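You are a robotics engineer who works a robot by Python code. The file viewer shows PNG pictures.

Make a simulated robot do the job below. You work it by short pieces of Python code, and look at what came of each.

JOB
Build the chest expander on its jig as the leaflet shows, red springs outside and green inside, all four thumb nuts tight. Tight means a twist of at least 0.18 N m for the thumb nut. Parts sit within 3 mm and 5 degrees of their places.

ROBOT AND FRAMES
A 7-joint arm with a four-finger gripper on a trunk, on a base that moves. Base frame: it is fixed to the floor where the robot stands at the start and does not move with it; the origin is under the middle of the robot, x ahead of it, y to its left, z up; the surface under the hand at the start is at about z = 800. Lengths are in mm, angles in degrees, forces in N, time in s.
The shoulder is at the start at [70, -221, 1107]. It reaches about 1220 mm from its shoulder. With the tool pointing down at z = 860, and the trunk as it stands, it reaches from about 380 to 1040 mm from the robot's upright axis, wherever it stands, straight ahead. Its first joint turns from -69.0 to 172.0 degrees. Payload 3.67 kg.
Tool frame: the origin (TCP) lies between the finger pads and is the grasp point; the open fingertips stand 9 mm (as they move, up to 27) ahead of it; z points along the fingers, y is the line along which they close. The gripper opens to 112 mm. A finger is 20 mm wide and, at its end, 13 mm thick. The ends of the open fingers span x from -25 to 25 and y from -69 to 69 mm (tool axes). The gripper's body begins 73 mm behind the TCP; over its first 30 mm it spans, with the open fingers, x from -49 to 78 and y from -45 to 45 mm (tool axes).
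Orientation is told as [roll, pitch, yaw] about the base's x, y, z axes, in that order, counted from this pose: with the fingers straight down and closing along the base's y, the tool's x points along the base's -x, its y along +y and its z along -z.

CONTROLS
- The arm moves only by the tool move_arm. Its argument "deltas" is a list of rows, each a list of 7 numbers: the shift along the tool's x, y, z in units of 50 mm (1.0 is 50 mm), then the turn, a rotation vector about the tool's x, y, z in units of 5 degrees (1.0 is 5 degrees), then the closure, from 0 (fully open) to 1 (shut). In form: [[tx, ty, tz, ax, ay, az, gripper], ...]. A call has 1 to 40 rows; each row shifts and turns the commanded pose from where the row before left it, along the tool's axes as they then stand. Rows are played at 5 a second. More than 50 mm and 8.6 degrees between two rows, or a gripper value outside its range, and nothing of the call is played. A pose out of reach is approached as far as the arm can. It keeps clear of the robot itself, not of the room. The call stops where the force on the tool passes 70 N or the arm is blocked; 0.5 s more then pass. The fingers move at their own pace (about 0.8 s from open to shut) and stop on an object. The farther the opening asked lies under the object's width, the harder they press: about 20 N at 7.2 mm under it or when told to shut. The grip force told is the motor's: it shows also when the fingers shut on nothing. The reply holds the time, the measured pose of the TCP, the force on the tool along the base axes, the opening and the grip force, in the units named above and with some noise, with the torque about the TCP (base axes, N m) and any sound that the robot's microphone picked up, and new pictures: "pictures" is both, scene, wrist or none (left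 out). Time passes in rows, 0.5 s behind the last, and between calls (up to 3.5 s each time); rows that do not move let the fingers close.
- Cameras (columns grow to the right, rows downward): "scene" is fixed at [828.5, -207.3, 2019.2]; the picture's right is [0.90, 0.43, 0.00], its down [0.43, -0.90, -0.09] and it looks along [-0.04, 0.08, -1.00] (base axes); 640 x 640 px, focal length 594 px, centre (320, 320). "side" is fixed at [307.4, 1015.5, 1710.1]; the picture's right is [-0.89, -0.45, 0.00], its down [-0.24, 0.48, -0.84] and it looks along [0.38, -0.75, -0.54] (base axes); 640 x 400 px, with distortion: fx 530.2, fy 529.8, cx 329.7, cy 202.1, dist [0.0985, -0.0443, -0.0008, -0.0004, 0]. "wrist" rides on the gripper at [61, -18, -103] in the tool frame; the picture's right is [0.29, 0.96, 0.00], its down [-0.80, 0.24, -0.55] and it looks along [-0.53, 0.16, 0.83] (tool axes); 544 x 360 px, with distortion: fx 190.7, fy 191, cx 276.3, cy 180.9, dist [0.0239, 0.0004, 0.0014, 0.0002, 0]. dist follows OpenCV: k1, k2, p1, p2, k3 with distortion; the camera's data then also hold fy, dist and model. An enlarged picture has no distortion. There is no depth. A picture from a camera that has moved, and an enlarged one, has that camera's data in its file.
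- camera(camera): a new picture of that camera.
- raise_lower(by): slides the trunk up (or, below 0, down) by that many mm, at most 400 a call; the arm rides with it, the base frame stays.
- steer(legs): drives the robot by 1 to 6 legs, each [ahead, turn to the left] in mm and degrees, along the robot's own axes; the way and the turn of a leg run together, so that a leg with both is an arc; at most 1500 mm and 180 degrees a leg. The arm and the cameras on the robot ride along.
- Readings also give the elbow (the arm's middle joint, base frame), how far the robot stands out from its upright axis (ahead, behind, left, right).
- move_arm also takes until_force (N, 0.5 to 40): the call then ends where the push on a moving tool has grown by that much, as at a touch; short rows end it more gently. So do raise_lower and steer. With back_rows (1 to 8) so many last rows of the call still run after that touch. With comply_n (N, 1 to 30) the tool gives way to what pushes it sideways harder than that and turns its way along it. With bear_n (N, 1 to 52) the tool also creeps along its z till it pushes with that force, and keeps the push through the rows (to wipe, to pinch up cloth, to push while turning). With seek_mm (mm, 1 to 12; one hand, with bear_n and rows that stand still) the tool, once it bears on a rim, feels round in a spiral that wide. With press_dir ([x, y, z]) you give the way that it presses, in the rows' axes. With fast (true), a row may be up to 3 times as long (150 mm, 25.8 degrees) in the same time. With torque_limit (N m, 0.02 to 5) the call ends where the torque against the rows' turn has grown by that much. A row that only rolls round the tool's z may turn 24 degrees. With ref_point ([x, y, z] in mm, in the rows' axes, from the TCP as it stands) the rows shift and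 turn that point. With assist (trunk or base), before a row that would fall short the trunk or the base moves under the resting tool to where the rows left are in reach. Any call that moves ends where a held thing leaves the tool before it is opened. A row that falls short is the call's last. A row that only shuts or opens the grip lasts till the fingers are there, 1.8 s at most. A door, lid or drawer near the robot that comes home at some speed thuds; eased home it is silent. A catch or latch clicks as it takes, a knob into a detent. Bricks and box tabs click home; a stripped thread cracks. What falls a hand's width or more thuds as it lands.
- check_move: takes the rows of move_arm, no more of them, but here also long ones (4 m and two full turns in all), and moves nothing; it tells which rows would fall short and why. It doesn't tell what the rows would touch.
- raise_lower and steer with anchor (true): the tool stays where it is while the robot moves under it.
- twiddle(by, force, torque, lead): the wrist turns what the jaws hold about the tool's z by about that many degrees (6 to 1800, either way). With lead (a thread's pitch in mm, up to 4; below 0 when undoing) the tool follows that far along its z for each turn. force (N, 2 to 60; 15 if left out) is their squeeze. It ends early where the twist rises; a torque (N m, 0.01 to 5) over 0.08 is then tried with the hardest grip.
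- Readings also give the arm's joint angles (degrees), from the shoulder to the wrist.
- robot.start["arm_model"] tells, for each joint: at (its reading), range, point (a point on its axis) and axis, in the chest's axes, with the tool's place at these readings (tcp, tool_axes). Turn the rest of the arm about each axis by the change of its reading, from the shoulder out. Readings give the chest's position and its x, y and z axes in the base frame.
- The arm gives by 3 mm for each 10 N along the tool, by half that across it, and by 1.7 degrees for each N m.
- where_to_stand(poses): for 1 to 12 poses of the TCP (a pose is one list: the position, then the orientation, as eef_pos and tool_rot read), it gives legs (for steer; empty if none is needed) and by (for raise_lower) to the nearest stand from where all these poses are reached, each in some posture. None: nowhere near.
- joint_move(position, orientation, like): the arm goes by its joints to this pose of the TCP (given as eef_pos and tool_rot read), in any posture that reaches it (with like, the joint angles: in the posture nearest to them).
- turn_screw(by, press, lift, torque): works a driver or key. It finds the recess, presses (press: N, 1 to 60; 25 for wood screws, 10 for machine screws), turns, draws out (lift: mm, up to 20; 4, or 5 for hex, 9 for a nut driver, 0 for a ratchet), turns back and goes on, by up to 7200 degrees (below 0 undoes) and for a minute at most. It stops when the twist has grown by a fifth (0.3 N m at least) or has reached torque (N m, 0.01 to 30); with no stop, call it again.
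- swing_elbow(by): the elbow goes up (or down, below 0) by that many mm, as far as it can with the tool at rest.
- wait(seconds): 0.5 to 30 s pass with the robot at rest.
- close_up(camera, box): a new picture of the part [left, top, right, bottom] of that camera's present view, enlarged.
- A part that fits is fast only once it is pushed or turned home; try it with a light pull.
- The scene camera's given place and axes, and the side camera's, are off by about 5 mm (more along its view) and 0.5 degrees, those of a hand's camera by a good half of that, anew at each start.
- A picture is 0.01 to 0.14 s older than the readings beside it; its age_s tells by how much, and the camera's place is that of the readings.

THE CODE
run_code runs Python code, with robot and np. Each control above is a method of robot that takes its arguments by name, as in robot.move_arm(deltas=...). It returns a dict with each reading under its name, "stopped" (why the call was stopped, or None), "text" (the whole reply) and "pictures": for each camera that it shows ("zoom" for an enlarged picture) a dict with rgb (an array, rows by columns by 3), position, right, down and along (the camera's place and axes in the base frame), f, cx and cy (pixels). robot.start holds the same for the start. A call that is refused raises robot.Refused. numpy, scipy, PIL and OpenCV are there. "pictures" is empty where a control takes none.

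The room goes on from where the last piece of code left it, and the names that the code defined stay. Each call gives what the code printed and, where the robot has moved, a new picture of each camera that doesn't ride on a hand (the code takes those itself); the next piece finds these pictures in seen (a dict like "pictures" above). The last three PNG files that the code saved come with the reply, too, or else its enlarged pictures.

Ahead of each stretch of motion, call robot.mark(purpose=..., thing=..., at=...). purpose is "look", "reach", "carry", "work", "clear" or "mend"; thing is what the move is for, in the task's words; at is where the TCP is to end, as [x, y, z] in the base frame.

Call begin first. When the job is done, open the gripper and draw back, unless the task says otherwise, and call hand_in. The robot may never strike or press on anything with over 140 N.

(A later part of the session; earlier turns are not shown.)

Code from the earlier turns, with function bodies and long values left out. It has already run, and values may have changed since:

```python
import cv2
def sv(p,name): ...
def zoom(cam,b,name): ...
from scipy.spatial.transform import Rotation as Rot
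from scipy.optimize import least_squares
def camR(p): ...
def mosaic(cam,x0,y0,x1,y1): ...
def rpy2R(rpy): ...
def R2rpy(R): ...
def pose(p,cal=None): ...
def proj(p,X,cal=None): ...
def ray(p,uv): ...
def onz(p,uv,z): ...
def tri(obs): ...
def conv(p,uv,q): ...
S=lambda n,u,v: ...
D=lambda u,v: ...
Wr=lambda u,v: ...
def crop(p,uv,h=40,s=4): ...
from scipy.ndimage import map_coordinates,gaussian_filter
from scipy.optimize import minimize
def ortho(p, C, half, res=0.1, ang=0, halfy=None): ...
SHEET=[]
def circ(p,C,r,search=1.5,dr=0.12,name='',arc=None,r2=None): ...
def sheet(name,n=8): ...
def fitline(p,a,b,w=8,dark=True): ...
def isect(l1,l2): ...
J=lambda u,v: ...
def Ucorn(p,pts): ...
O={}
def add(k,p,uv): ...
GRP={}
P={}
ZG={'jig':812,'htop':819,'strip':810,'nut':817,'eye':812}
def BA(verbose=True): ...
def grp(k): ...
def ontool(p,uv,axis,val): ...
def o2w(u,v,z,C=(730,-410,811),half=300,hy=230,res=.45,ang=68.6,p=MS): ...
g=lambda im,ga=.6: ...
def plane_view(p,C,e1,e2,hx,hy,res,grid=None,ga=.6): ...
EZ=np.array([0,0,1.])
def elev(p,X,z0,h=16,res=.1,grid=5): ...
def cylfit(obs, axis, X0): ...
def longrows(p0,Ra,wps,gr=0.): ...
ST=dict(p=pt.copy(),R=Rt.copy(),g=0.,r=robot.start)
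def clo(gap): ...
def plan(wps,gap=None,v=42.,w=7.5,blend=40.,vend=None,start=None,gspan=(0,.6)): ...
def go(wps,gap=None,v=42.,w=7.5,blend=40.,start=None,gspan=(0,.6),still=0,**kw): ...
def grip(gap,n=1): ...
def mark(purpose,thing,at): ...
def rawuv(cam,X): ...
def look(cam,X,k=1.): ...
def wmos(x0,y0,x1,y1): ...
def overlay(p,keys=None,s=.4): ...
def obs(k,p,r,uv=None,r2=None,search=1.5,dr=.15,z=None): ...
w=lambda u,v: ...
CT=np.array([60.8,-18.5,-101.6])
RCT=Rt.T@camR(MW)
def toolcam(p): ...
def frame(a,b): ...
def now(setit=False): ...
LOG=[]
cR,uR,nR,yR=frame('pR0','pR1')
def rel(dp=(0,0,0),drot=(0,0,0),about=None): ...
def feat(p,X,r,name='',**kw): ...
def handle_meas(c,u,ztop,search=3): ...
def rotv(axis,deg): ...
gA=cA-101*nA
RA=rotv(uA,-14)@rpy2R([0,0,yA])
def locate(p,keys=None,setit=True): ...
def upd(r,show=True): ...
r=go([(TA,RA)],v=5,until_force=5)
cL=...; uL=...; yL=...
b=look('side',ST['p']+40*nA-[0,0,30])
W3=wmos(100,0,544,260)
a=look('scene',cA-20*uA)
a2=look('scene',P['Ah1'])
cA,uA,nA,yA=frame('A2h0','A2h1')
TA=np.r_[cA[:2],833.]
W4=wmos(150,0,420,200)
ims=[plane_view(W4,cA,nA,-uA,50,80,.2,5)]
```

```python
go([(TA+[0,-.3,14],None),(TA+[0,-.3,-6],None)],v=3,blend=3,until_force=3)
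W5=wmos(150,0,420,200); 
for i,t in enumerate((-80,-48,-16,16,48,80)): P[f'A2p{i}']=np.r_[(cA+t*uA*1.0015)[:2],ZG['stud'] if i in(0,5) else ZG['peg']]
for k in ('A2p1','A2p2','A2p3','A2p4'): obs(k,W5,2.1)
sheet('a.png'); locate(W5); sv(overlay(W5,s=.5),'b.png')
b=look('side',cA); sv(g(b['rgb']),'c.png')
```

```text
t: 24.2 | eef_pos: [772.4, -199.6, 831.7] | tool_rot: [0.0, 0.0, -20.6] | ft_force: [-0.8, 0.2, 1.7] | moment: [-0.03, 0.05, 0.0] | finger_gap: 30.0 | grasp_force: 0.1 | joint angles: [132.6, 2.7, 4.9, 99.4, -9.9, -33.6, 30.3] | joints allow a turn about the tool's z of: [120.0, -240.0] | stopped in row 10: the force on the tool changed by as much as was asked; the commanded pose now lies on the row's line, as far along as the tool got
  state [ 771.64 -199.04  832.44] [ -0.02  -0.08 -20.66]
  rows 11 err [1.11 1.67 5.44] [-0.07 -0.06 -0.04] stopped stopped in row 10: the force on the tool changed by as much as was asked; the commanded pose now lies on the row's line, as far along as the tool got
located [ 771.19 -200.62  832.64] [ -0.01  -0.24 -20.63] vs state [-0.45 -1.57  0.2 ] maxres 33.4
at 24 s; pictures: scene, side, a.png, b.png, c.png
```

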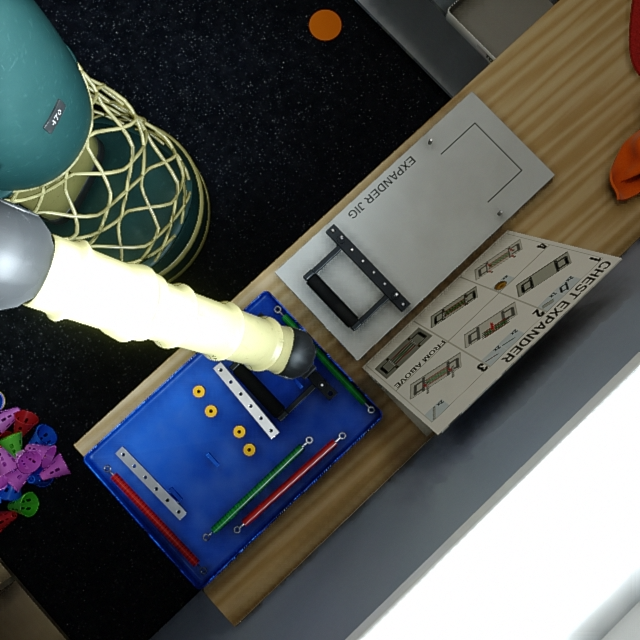

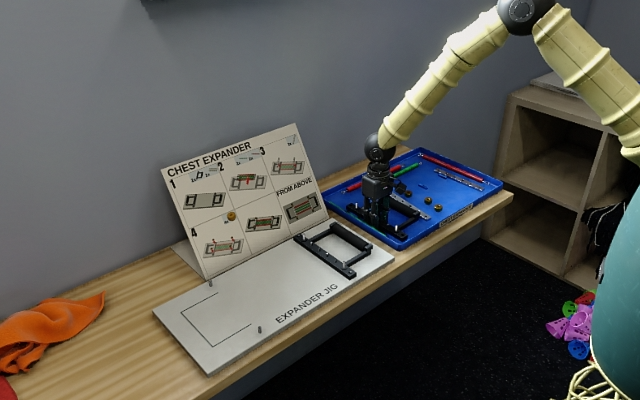

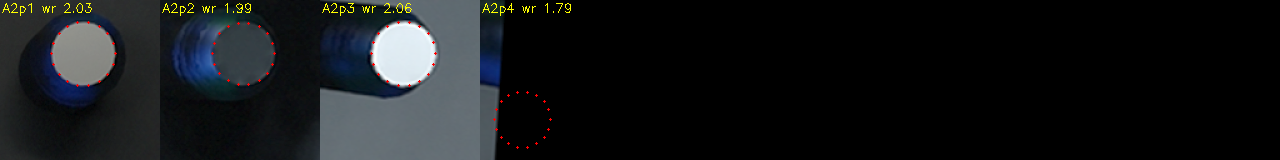

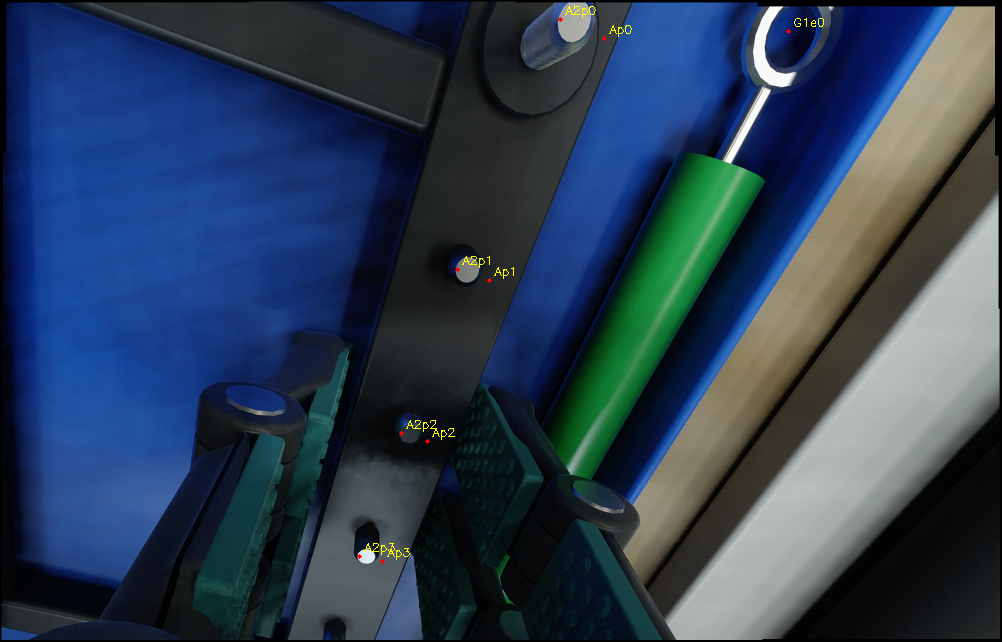

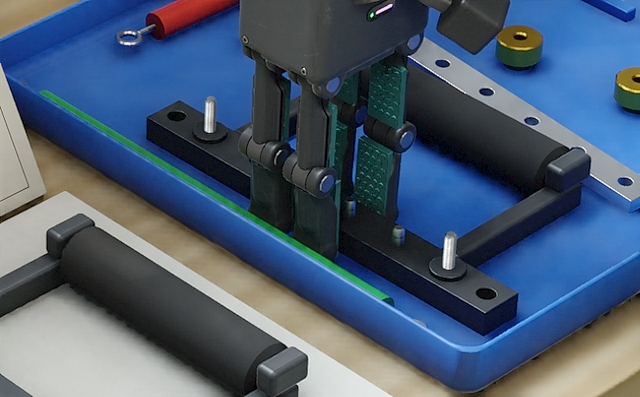

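```python
O.pop('A2p4'); ZTOUCH=832.6; GP=(ST['p']+[0,0,.7],ST['R'].copy())
ST['g']=1.; upd(robot.move_arm(deltas=[[0,0,-.014,0,0,0,1.],[0,0,0,0,0,0,1.],[0,0,0,0,0,0,1.]]))
if 20<ST['r']['finger_gap']<26:
    Q=rotv(EZ,180+yL-yA); TL=cL+Q@(GP[0]-cA); TL[2]=GP[0][2]+12.7; RL=Q@GP[1]
    mark('carry','handle',TL)
    go([rel([0,0,70])],v=18)
b=look('side',ST['p']-40*nA-[0,0,25]); sv(g(b['rgb']),'b.png')
```

```text
t: 25.1 | eef_pos: [772.3, -199.1, 831.9] | tool_rot: [0.1, 0.0, -20.6] | ft_force: [0.1, 0.0, 0.0] | mean force: [-0.4, -0.09, -0.1] | moment: [0.11, -0.04, 0.03] | finger_gap: 24.0 | grasp_force: 19.5 | joint angles: [132.6, 2.8, 4.9, 99.5, -9.9, -33.5, 30.3] | joints allow a turn about the tool's z of: [120.0, -240.0]
  state [ 771.47 -198.57  832.63] [  0.07  -0.07 -20.68]
t: 26.8 | eef_pos: [770.7, -201.0, 901.0] | tool_rot: [0.2, 0.0, -20.6] | ft_force: [0.1, 0.9, -2.7] | moment: [0.08, -0.06, 0.01] | finger_gap: 24.0 | grasp_force: 19.9 | joint angles: [138.5, 3.2, 5.2, 99.9, -9.1, -39.0, 29.6] | joints allow a turn about the tool's z of: [100.0, -240.0]
  state [ 770.31 -200.79  902.58] [  0.16  -0.02 -20.68]
  rows 6 err [-1.15 -2.23 -0.05] [ 0.1   0.02 -0.  ] stopped None
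at 27 s; pictures: scene, side, b.png
```

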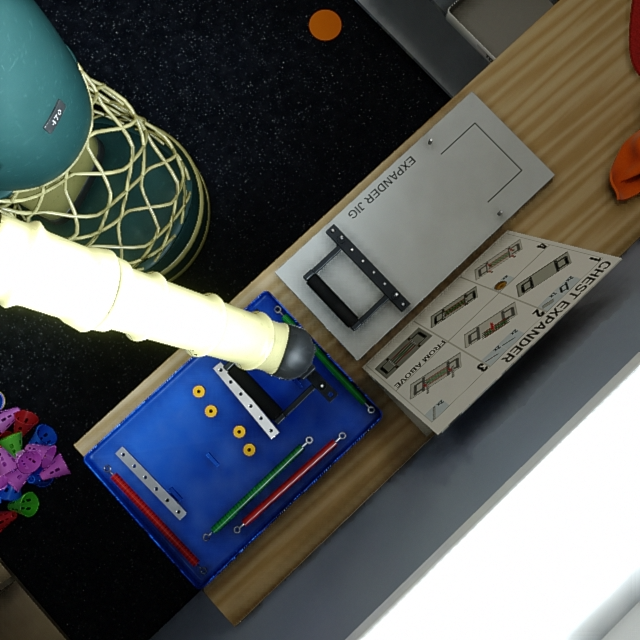

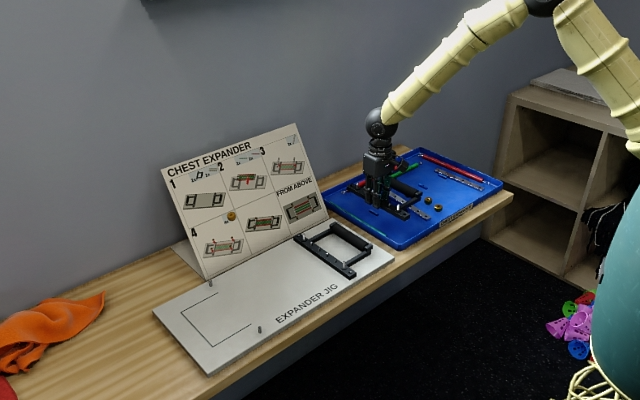

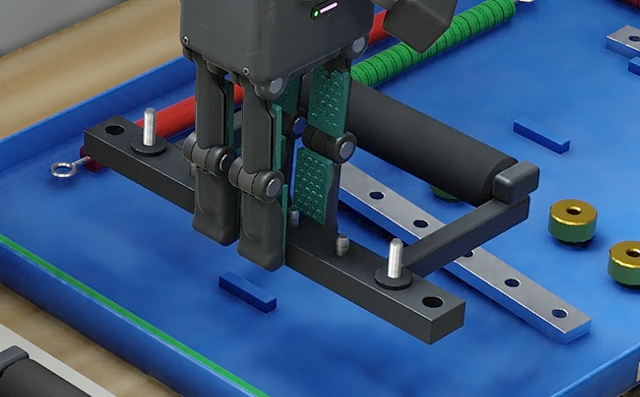

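```python
upd(robot.steer(legs=[[0,32]])); print(ST['r']['robot x, y, heading'])
wps=[(np.r_[TL[:2],895],RL),(np.r_[TL[:2],867],RL)]
rows,_=plan(wps,blend=14); c=robot.check_move(deltas=rows); print(len(rows),c['text'])
if 'every row' in c['text'] and ST['r']['finger_gap']>20:
    go(wps,blend=14,still=1)
    h=handle_meas(cL,uL,ST['p'][2]-15.2)
    print(h[0]-P['pL0'],h[1]-P['pL1'])
```

```text
t: 28.7 | eef_pos: [762.0, 231.4, 902.0] | tool_rot: [0.3, -0.1, 10.8] | ft_force: [0.9, -0.4, -2.9] | moment: [0.1, 0.02, 0.01] | finger_gap: 24.0 | grasp_force: 19.8 | joint angles: [138.5, 3.2, 5.2, 99.9, -9.1, -38.9, 29.6]
  state [761.16 231.94 902.65] [ 0.22 -0.06 10.85]
[-1.7, 0.1, 31.4]
23 every row is in reach
t: 33.7 | eef_pos: [926.9, 287.3, 864.6] | tool_rot: [-0.3, 0.1, 158.4] | ft_force: [-0.5, -0.5, -2.5] | moment: [-0.11, 0.03, 0.05] | finger_gap: 24.0 | grasp_force: 19.9 | joint angles: [114.6, 21.6, 35.5, 68.0, -47.3, -62.4, -102.9] | joints allow a turn about the tool's z of: [320.0, -70.0]
  state [927.78 287.86 866.07] [ -0.34   0.12 158.44]
  rows 24 err [ 0.69 -0.66 -0.93] [ 0.17 -0.46 -0.2 ] stopped None
[827.79 323.68 849.84] [2.51, 2.51]
[1025.44  250.44  851.73] [0.01, 0.01]
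[-2.92 -2.47 15.97] [ 0.67 -0.02 17.87]
at 34 s; pictures: scene, side, b.png, a.png
```

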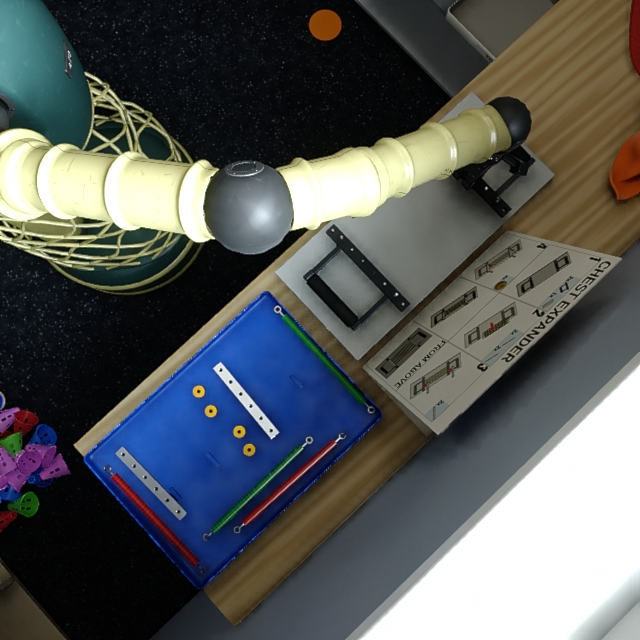

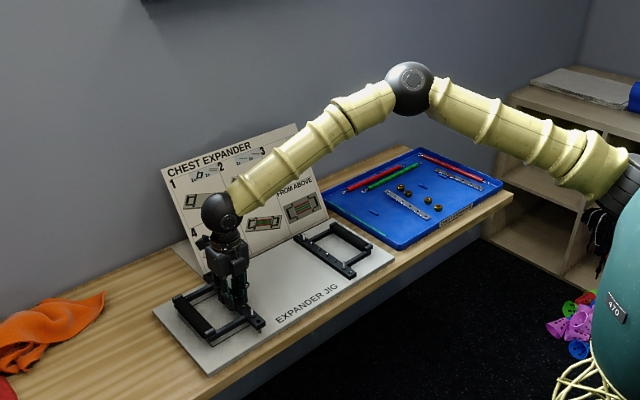

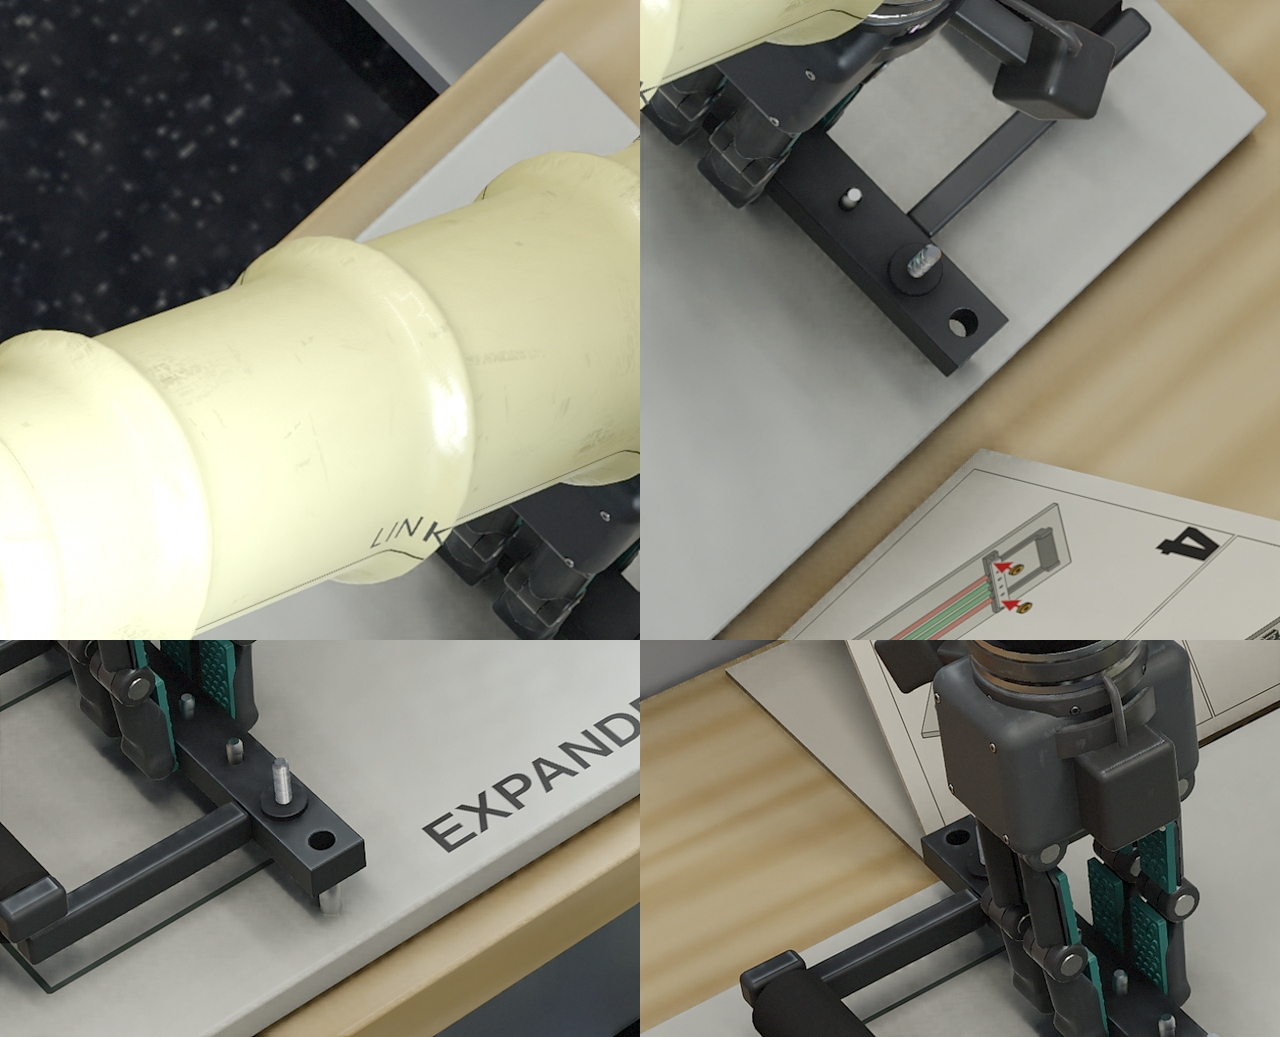

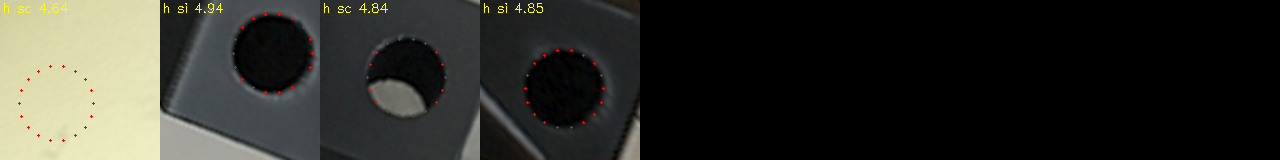

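```python
X=np.r_[P['pL0'][:2],851.7]; b=look('side',X); fb=feat(b,X,4.8,search=3,dr=.08); SHEET.clear()
for z in (850,850.5,851,851.5,852,852.5): Y=onz(*fb,z); print(z,Y-P['pL0'],np.linalg.norm(Y-h[1]))
a=look('scene',h[1])
for t,dz in ((80.1,22.2),(48.07,9.2)):
    X=np.r_[(cL+t*uL)[:2],h[1][2]+dz]; f=feat(a,X,2.1,search=2); Y=onz(*f,X[2]); print(t,(Y-X))
sheet('a.png')
```

```text
850 [ 1.7  -0.34 16.14] 207.23631022476923
850.5 [ 1.4   0.06 16.64] 207.66294198057906
851 [ 1.09  0.46 17.14] 208.09111700860532
851.5 [ 0.79  0.86 17.64] 208.5208258020188
852 [ 0.48  1.26 18.14] 208.952058898279
852.5 [ 0.18  1.66 18.64] 209.38480687936976
80.1 [ 1.01 -0.46  0.  ]
48.07 [0.65 0.09 0.  ]
at 34 s; pictures: a.png
```

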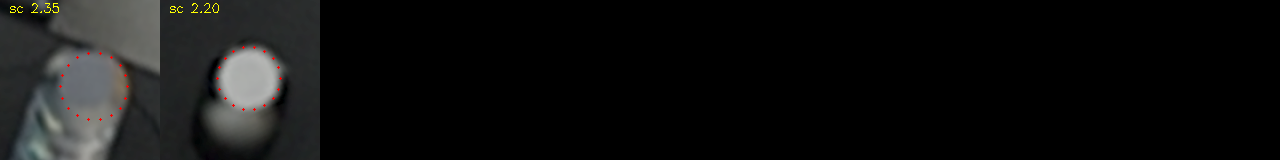

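```python
go([rel([-.8,-.3,-3],[0,0,.2]),rel([-.8,-.3,-22],[0,0,.2])],v=4,blend=1,until_force=6)
a=look('scene',P['pL1']); b=look('side',P['pL0']+40*uL); sv(np.vstack([g(a['rgb']),g(b['rgb'])]),'a.png')
```

```text
t: 35.6 | eef_pos: [927.6, 287.9, 844.5] | tool_rot: [-0.1, -0.1, 158.7] | ft_force: [-2.0, -0.8, 1.7] | moment: [-0.08, 0.23, 0.0] | finger_gap: 24.0 | grasp_force: 19.8 | joint angles: [113.3, 21.4, 35.2, 67.7, -47.4, -61.3, -103.3] | joints allow a turn about the tool's z of: [320.0, -70.0]
  state [927.39 288.28 845.83] [ -0.17  -0.09 158.77]
  rows 8 err [0.42 0.71 1.76] [-0.08  0.26  0.12] stopped None
at 36 s; pictures: scene, side, a.png
```

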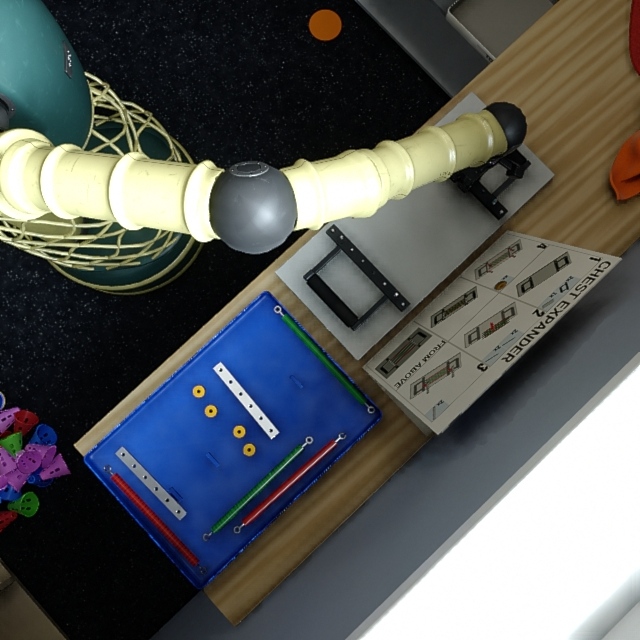

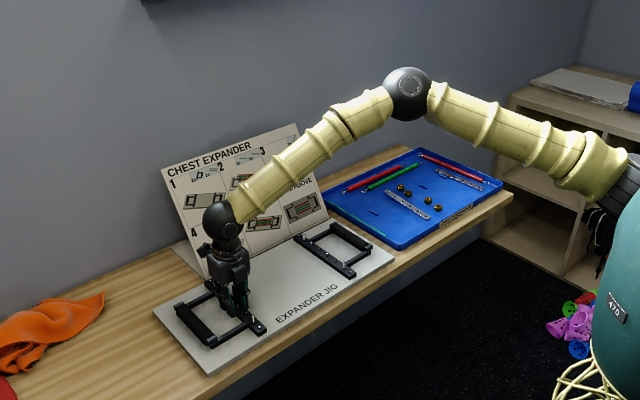

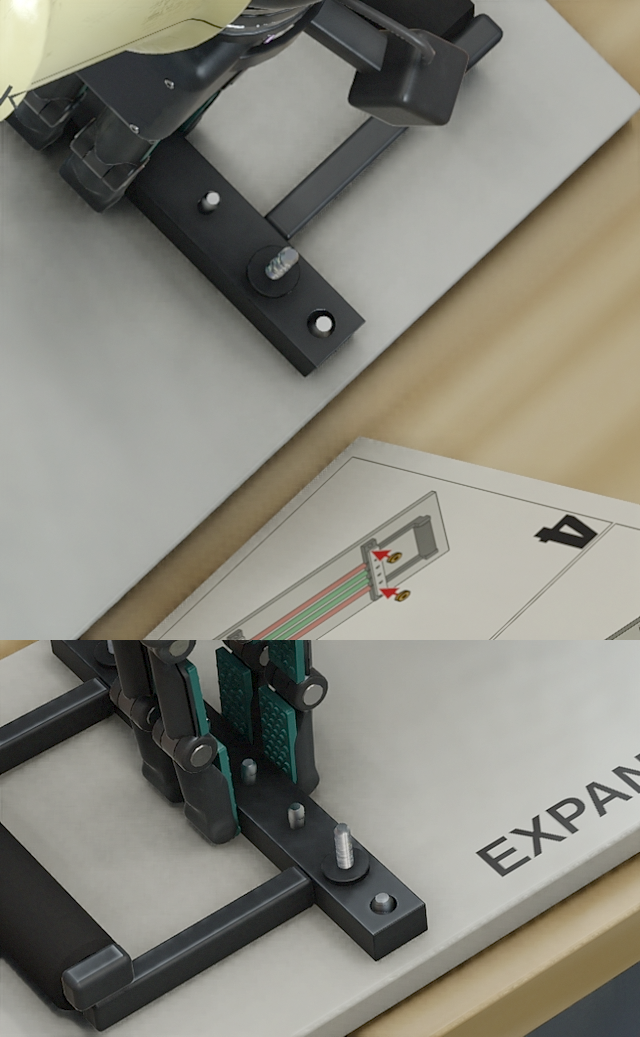

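```python
mark('clear','handle',ST['p']+[0,0,60])
grip(30)
W6=wmos(170,0,400,230)
def spring_meas(name,z=None):
    for e in ('e0','e1'):
        k=name+e; X=P[k].copy(); X[2]=z or ZG['eye']; a=look('scene',X); f=feat(a,X,4.15,k,r2=6.9,search=2,dr=.06); P[k]=onz(*f,X[2])
    return frame(name+'e1',name+'e0')
cS,uS,nS,yS=spring_meas('R2'); print(cS,yS,np.linalg.norm(P['R2e0']-P['R2e1']))
TS=np.r_[cS[:2],ZTOUCH]
go([rel([0,0,26])],v=30)
mark('reach','red spring',TS)
go([(ST['p']+[0,0,45],None),(TS+[0,0,75],[0,0,yS]),(TS+[0,0,22],None)],gap=21,blend=35,still=1)
W7=wmos(170,0,400,230); sv(plane_view(W7,np.r_[cS[:2],812.1],nS,-uS,60,100,.2,5),'b.png')
def jig_meas():
    for s,c,u in (('R',cR,uR),('L',cL,uL)):
        a=look('scene',c); JIM[s]=a
        for i,t in enumerate((-80,-48,-16,16,48,80)):
            k=f'J{s}{i}'; z=(ZG['stud'] if i in(0,5) else ZG['peg'])+12.7; P[k]=np.r_[(c+t*u*1.0015)[:2],z]; O[k]=[]
            P[k]=obs(k,a,2.15,search=1.5,dr=.12); d=P[k]-c; print(k,P[k],round(d@u-t*1.0015,2),round(d@np.cross(EZ,u),2))
JIM={}; jig_meas(); sheet('a.png')
```

```text
t: 37.0 | eef_pos: [927.4, 287.7, 844.5] | tool_rot: [-0.1, 0.0, 158.8] | ft_force: [-0.5, -0.5, 0.1] | mean force: [-0.02, 0.26, -0.28] | moment: [-0.05, -0.01, 0.0] | finger_gap: 29.9 | grasp_force: 0.0 | joint angles: [113.3, 21.4, 35.1, 67.8, -47.4, -61.2, -103.3] | joints allow a turn about the tool's z of: [320.0, -70.0]
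  state [927.16 288.12 845.86] [ -0.19  -0.01 158.87]
[ 871.86 -431.88  813.28] 66.96371914317957 280.07144428924056
t: 38.0 | eef_pos: [926.7, 287.3, 869.5] | tool_rot: [-0.2, 0.0, 158.8] | ft_force: [0.2, 0.0, 0.2] | moment: [-0.02, 0.01, 0.01] | finger_gap: 29.9 | grasp_force: 0.0 | joint angles: [115.1, 21.5, 35.2, 68.1, -46.8, -62.7, -103.5] | joints allow a turn about the tool's z of: [320.0, -70.0]
  state [926.92 287.24 870.84] [ -0.17   0.   158.9 ]
  rows 3 err [-0.23 -0.88 -1.03] [-0.02 -0.    0.03] stopped None
t: 43.6 | eef_pos: [869.3, -428.3, 858.4] | tool_rot: [0.2, 0.3, 67.0] | ft_force: [0.0, -0.9, -0.1] | moment: [0.0, 0.07, -0.01] | finger_gap: 20.9 | grasp_force: 0.1 | joint angles: [157.1, 46.6, -35.4, 92.5, -28.5, -43.1, -67.5] | joints allow a turn about the tool's z of: [300.0, -120.0]
  state [ 868.6  -428.66  858.94] [ 0.16  0.35 66.97]
  rows 22 err [-3.26  3.22  4.34] [-0.26  0.29  0.  ] stopped None
JR0 [751.88  56.22 852.7 ] 0.64 0.19
JR1 [781.76  44.62 839.67] 0.65 0.23
JR2 [811.66  33.1  839.67] 0.64 0.36
JR3 [841.57  21.52 839.67] 0.67 0.43
JR4 [871.43   9.92 839.67] 0.65 0.48
JR5 [901.35  -1.65 852.7 ] 0.69 0.57
JL0 [852.86 317.3  852.7 ] -0.17 -0.2
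JL1 [882.82 305.8  839.67] -0.14 -0.02
JL2 [912.71 294.34 839.67] -0.17 0.16
JL3 [942.66 282.86 839.67] -0.15 0.35
JL4 [972.56 271.41 839.67] -0.18 0.55
JL5 [1002.51  259.95  852.7 ] -0.15 0.75
at 44 s; pictures: scene, side, b.png, a.png
```

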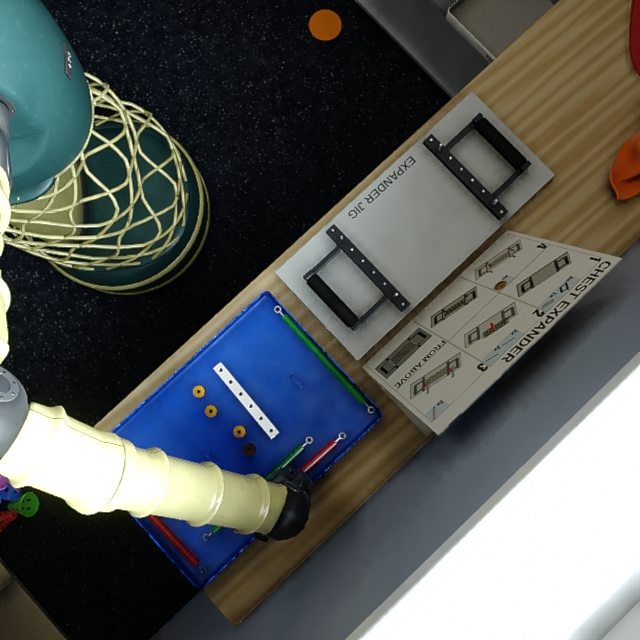

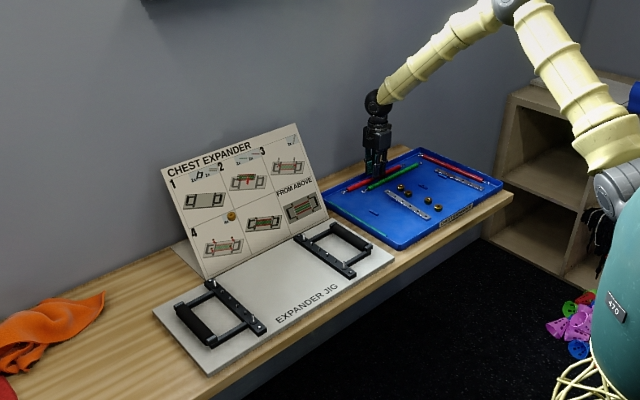

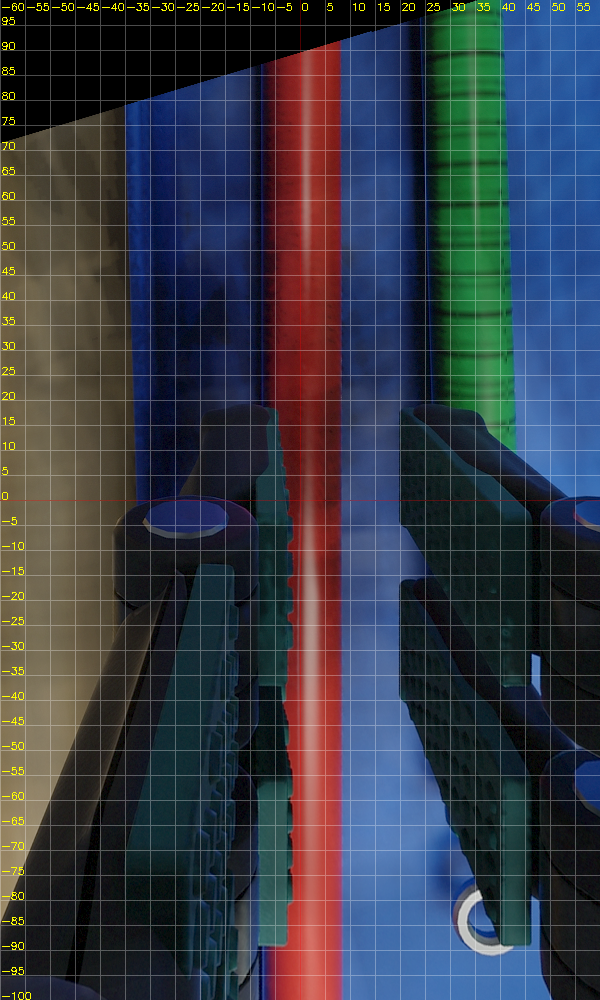

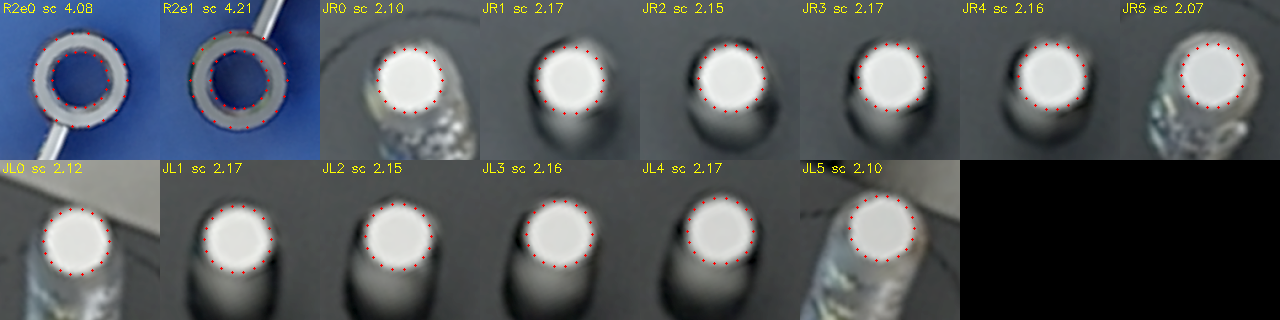

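```python
now(); upd(robot.wait(seconds=0.5))
for k in ('JL2','JL3','JL4'): GRP[k]='jpeg'; obs(k,W6,2.1)
GRP['JL5']='jstud'; obs('JL5',W6,2.05); obs('JL1',W6,2.1)
for s in 'RL':
    b=look('side',(P[f'J{s}2']+P[f'J{s}3'])/2)
    for i in range(6): GRP[f'J{s}{i}']='jstud' if i in(0,5) else 'jpeg'
ZG['jpeg']=839.7; ZG['jstud']=852.7
sheet('a.png'); p_,R_=ST['p'].copy(),ST['R'].copy(); x=locate(W6,setit=False); print('W6 state',W6['pt'],R2rpy(W6['Rt']))
```

```text
now [ 868.17 -428.63  858.45] [ 0.17  0.39 66.92] taken
t: 44.1 | eef_pos: [870.8, -433.5, 852.9] | tool_rot: [0.5, 0.1, 66.8] | ft_force: [0.2, 0.0, 0.1] | mean force: [-0.05, -0.2, -0.43] | moment: [-0.03, -0.01, 0.01] | finger_gap: 20.9 | grasp_force: 0.0 | joint angles: [156.8, 47.2, -35.3, 91.9, -28.5, -43.3, -67.7]
  state [ 871.56 -433.25  853.9 ] [ 0.45  0.14 66.81]
located [926.7  289.11 845.71] [ -0.13   0.   159.21] vs state [ 55.14 722.37  -8.19] maxres 8.3
W6 state [927.16 288.12 845.86] [ -0.19  -0.01 158.87]
at 44 s; pictures: scene, side, a.png
```

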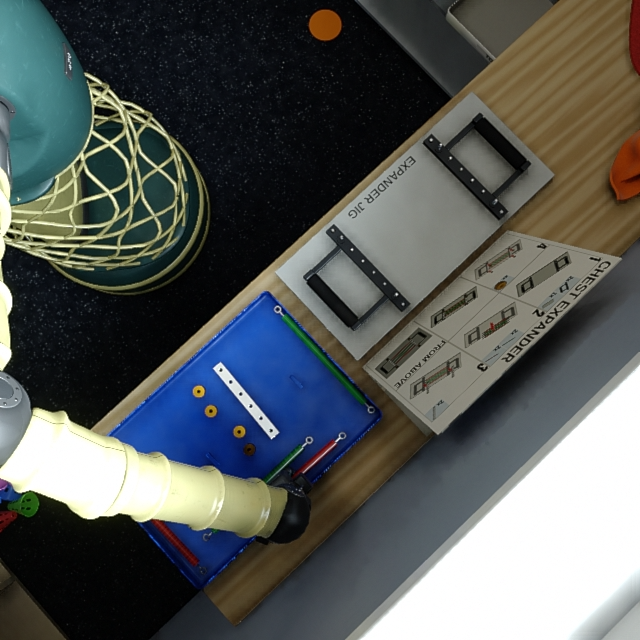

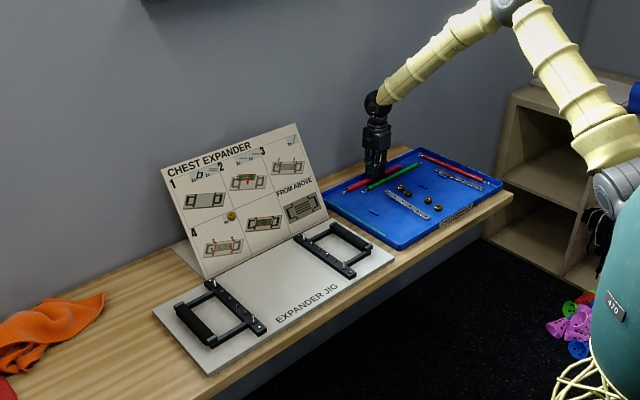

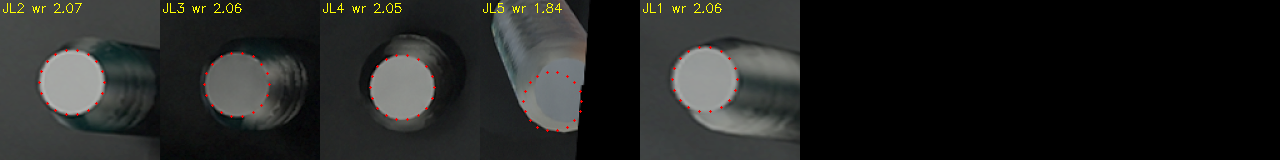

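```python
for k in list(O): O[k]=[o for o in O[k] if o[0] is not W6]
r=go([(TS+[0,0,12],[0,0,yS]),(TS+[0,0,-1.5],None)],v=4,blend=3,until_force=3)
if ST['p'][2]<834.3:
    ST['g']=1.; upd(robot.move_arm(deltas=[[0,0,-.006,0,0,0,1.],[0,0,0,0,0,0,1.],[0,0,0,0,0,0,1.]]))
a=look('wrist',ST['p']-[0,0,20],2); b=look('side',ST['p']-[0,0,20]); sv(g(a['rgb']),'a.png'); sv(g(b['rgb']),'b.png')
```

```text
t: 47.5 | eef_pos: [873.3, -429.9, 832.5] | tool_rot: [-0.3, -0.1, 66.9] | ft_force: [-0.7, 2.4, 3.5] | moment: [0.11, 0.04, -0.04] | finger_gap: 20.9 | grasp_force: 0.0 | joint angles: [154.6, 48.4, -34.3, 91.6, -28.9, -41.1, -67.5] | joints allow a turn about the tool's z of: [300.0, -120.0] | stopped in row 8: the force on the tool changed by as much as was asked; the commanded pose now lies on the row's line, as far along as the tool got
  state [ 872.67 -429.45  832.81] [-0.28 -0.05 66.87]
  rows 8 err [0.82 2.43 1.71] [-0.07 -0.27 -0.09] stopped stopped in row 8: the force on the tool changed by as much as was asked; the commanded pose now lies on the row's line, as far along as the tool got
t: 48.4 | eef_pos: [872.6, -431.0, 831.6] | tool_rot: [-0.1, 0.1, 66.8] | ft_force: [0.3, 0.6, 2.2] | mean force: [0.58, 0.27, 1.93] | moment: [0.01, 0.04, -0.01] | finger_gap: 15.1 | grasp_force: 19.7 | joint angles: [154.7, 48.5, -34.3, 91.6, -28.8, -41.2, -67.6] | joints allow a turn about the tool's z of: [300.0, -120.0]
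  state [ 872.08 -430.4   832.08] [-0.09  0.08 66.85]
at 48 s; pictures: scene, side, a.png, b.png
```

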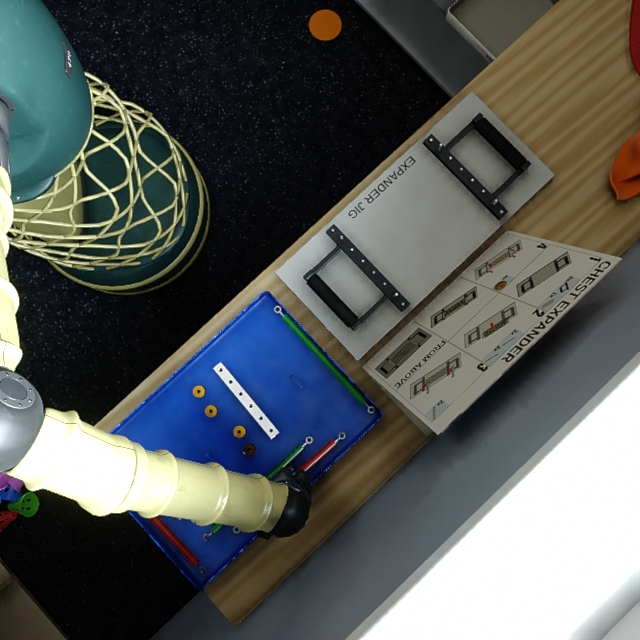

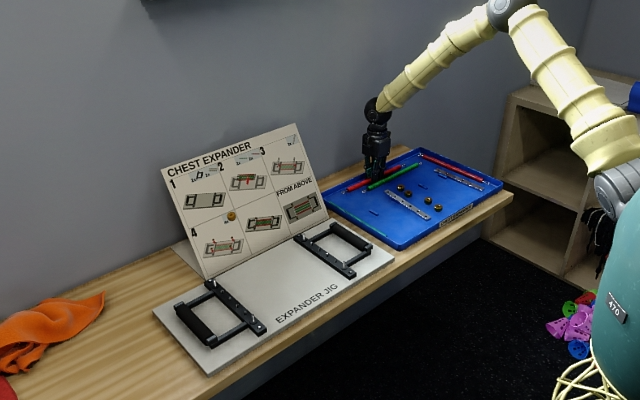

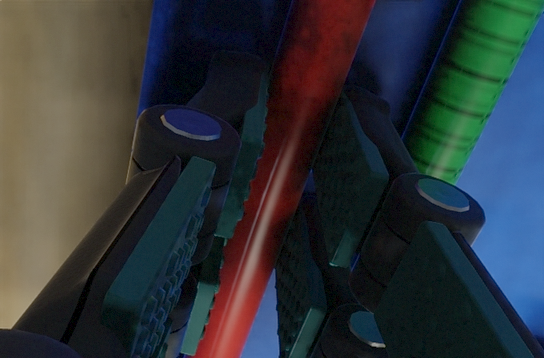

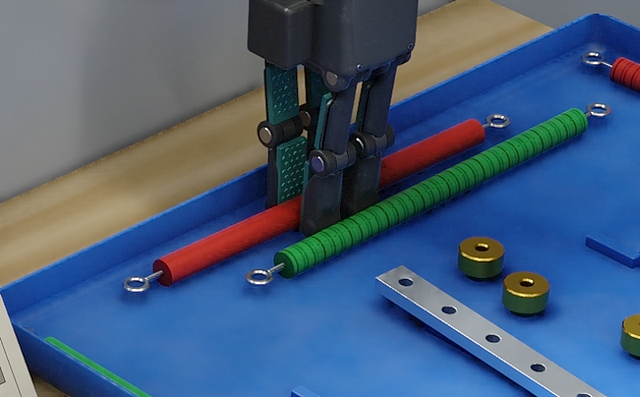

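```python
cJ=(cR+cL)/2; EU=(cL-cR)/np.linalg.norm(cL-cR); EV=np.array([EU[1],-EU[0],0])
def JW(u,v,z): return np.r_[(cJ+u*EU+v*EV)[:2],z]
def WJ(X): return np.array([(X-cJ)@EU,(X-cJ)@EV,X[2]])
GP=(ST['p'].copy(),ST['R'].copy())
cT,uT,nT,yT=frame('JR4','JL4'); offu=(GP[0]-cS)@uS
TP=np.r_[(cT+offu*uT)[:2],GP[0][2]+19.7]
mark('carry','red spring',TP)
r=go([rel([0,0,30])],v=8)
if not r['stopped'] and r['finger_gap']>13:
    go([rel([0,0,25]),(JW(-470,105,902),None),(TP+[0,0,50],[0,0,yT]),(TP+[0,0,13.5],None)],blend=30,v=36,still=3)
def eye_meas(i,z,show=True):
    out=[];ims=[]
    for s in 'RL':
        X=np.r_[P[f'J{s}{i}'][:2],z]; a=look('scene',X); b=look('side',X)
        ims.append(np.vstack([g(crop(a,proj(a,X),60,4),.8),g(crop(b,proj(b,X),60,4),.8)]))
        fa=feat(a,X,4.15,'e',r2=6.9,search=3,dr=.06); X=onz(*fa,z); fb=feat(b,X,4.3,'e',r2=7.1,search=2.5,dr=.06)
        Xt,e=tri([fa,fb]); out.append(X); d=X-P[f'J{s}{i}']; print(s,'du,dv',round(d@EU,2),round(d@EV,2),'tri z',Xt[2].round(1),'assumed',round(z,1),e)
    sv(np.hstack(ims),'b.png'); sheet('a.png'); return out
E=eye_meas(4,ST['p'][2]-18.8)
```

```text
t: 50.8 | eef_pos: [870.7, -431.2, 858.5] | tool_rot: [-0.1, 0.1, 66.8] | ft_force: [0.1, 0.1, -1.4] | moment: [0.02, -0.02, 0.0] | finger_gap: 15.1 | grasp_force: 19.6 | joint angles: [157.1, 47.0, -35.5, 91.8, -28.2, -43.1, -68.0] | joints allow a turn about the tool's z of: [300.0, -120.0]
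  state [ 871.49 -432.09  859.33] [-0.2   0.04 66.87]
  rows 6 err [-0.59 -1.69 -2.75] [-0.01 -0.11  0.02] stopped None
t: 56.4 | eef_pos: [922.6, 144.6, 865.9] | tool_rot: [-0.1, 0.0, 68.8] | ft_force: [0.7, -0.6, -0.7] | mean force: [0.22, 0.25, -1.55] | moment: [-0.01, 0.02, -0.02] | finger_gap: 15.1 | grasp_force: 19.9 | joint angles: [128.6, 12.7, 0.0, 82.3, -11.3, -46.0, -39.4] | joints allow a turn about the tool's z of: [250.0, -160.0]
  state [922.   144.73 866.94] [-0.18 -0.01 68.78]
  rows 24 err [-0.52  2.71  1.66] [-0.06 -0.17 -0.08] stopped None
R du,dv 1.84 -2.55 tri z 848.1 assumed 848.1 [0.04, 0.04]
L du,dv 3.95 1.73 tri z 846.5 assumed 848.1 [0.65, 0.65]
at 56 s; pictures: scene, side, b.png, a.png
```

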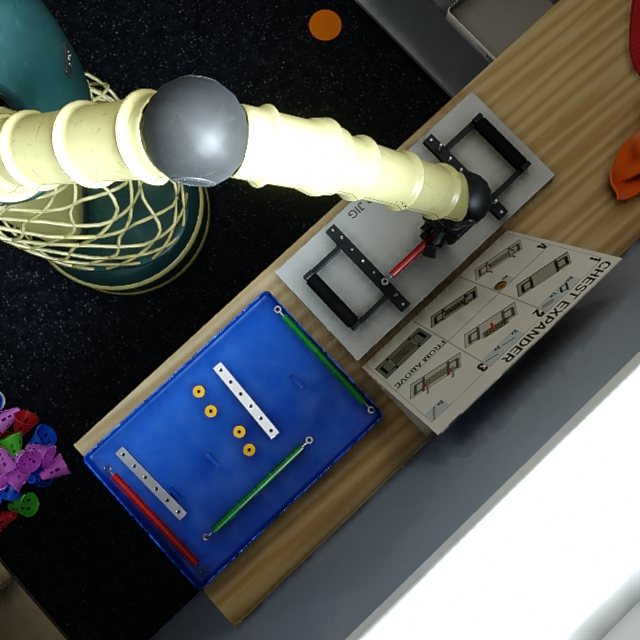

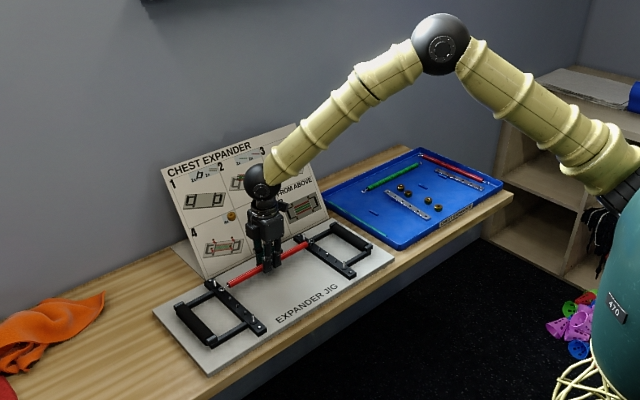

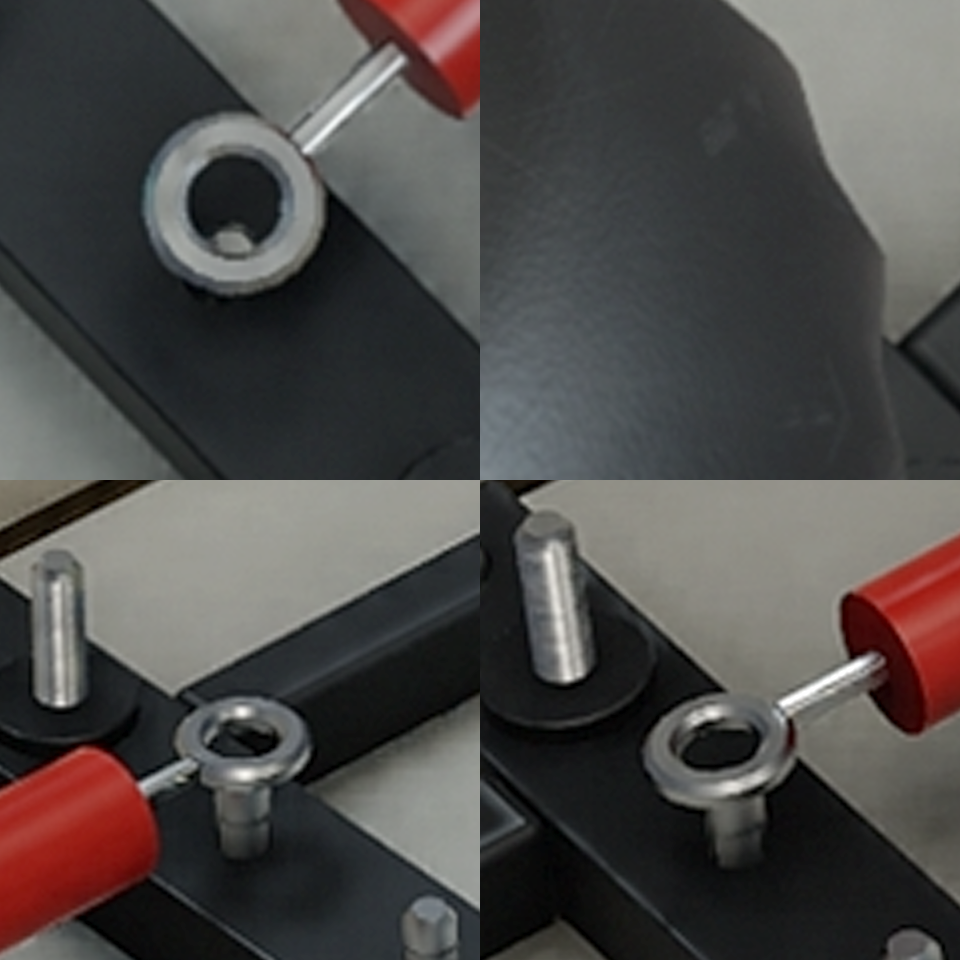

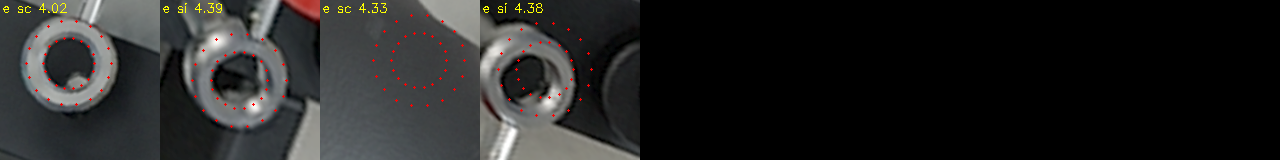

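```python
from scipy.spatial import ConvexHull
def silfit(p,X,circles,search=14,name='',sign=0,Rm=None):
    th=np.linspace(0,2*np.pi,72,endpoint=False); Rm=np.eye(3) if Rm is None else Rm
    pts=np.vstack([proj(p,X+np.c_[r*np.cos(th),r*np.sin(th),0*th+z]@Rm.T) for r,z in circles]); H=pts[ConvexHull(pts).vertices]
    H=np.vstack([H,H[:1]]); s=np.r_[0,np.cumsum(np.linalg.norm(np.diff(H,axis=0),axis=1))]; t=np.linspace(0,s[-1],100,endpoint=False)
    C=np.c_[np.interp(t,s,H[:,0]),np.interp(t,s,H[:,1])]; T=np.roll(C,-1,0)-np.roll(C,1,0); Nn=np.c_[T[:,1],-T[:,0]]; Nn/=np.linalg.norm(Nn,axis=1)[:,None]
    c0=proj(p,X); im=np.sqrt(p['rgb'].astype(float)+8); gx=gaussian_filter(im,(.8,.8,0),order=(0,1,0)); gy=gaussian_filter(im,(.8,.8,0),order=(1,0,0))
    def sc(x):
        Q=c0+(C-c0)*(1+x[2]/50)+x[:2]-.5
        e=np.stack([map_coordinates(gx[...,k],[Q[:,1],Q[:,0]],order=1)*Nn[:,0]+map_coordinates(gy[...,k],[Q[:,1],Q[:,0]],order=1)*Nn[:,1] for k in range(3)],-1)
        m=np.linalg.norm(e,axis=1) if not sign else np.clip(-sign*e.sum(1),0,None)
        return -np.mean(m**.5)+max(0,abs(x[2])-2.5)
    gr=np.arange(-search,search+.1,1.); b=min((np.array([a,c,0.]) for a in gr for c in gr),key=sc)
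    x=minimize(sc,b,method='Nelder-Mead',options=dict(xatol=.01,initial_simplex=b+np.vstack([np.zeros(3),np.eye(3)*.5]))).x
    uv=c0+x[:2]; h=int(abs(C-c0).max()*1.5); v=g(cv2.resize(crop(p,uv,h,4),(160,160),interpolation=cv2.INTER_AREA),.7)
    for q in ((C-c0)*(1+x[2]/50))[::4]: cv2.circle(v,(int(80+q[0]*80/h),int(80+q[1]*80/h)),1,(255,0,0),-1)
    cv2.putText(v,f"{name} {p['cam'][:2]} {1+x[2]/50:.3f}",(2,12),0,.42,(255,255,0),1); SHEET.append(v)
    return p,uv
RING=[(7.5,.5),(7.5,-.5),(6.8,1.25),(6.8,-1.25)]
def eye_meas(i,z):
    ims=[]
    X=np.r_[P[f'JR{i}'][:2],z]; a=look('scene',X); b=look('side',X); ims+=[g(crop(a,proj(a,X),55,4),.8),g(crop(b,proj(b,X),55,4),.8)]
    fa=silfit(a,X,RING,name='R',sign=1); fb=silfit(b,onz(*fa,z),RING,name='R',sign=1,search=7); XR,e=tri([fa,fb]); XR=onz(*fa,XR[2])
    X=np.r_[P[f'JL{i}'][:2],z]; b=look('side',X); ims+=[g(crop(b,proj(b,X),55,4),.8)]; fb=silfit(b,X,RING,name='L',sign=1)
    zz=least_squares(lambda q:[np.linalg.norm(onz(*fb,q[0])-XR)-280.2],[z]).x[0]; XL=onz(*fb,zz)
    dR=XR-P[f'JR{i}']; dL=XL-P[f'JL{i}']
    print('R du,dv,z',(dR@EU).round(2),(dR@EV).round(2),XR[2].round(2),e,'| L',(dL@EU).round(2),(dL@EV).round(2),XL[2].round(2),'| expected z',round(z,2))
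    sv(np.hstack(ims),'b.png'); sheet('a.png'); return XR,XL
E=eye_meas(4,ST['p'][2]-20)
```

```text
R du,dv,z 1.63 -2.47 846.99 [0.02, 0.02] | L 1.47 -2.35 846.6 | expected z 846.94
at 56 s; pictures: b.png, a.png
```

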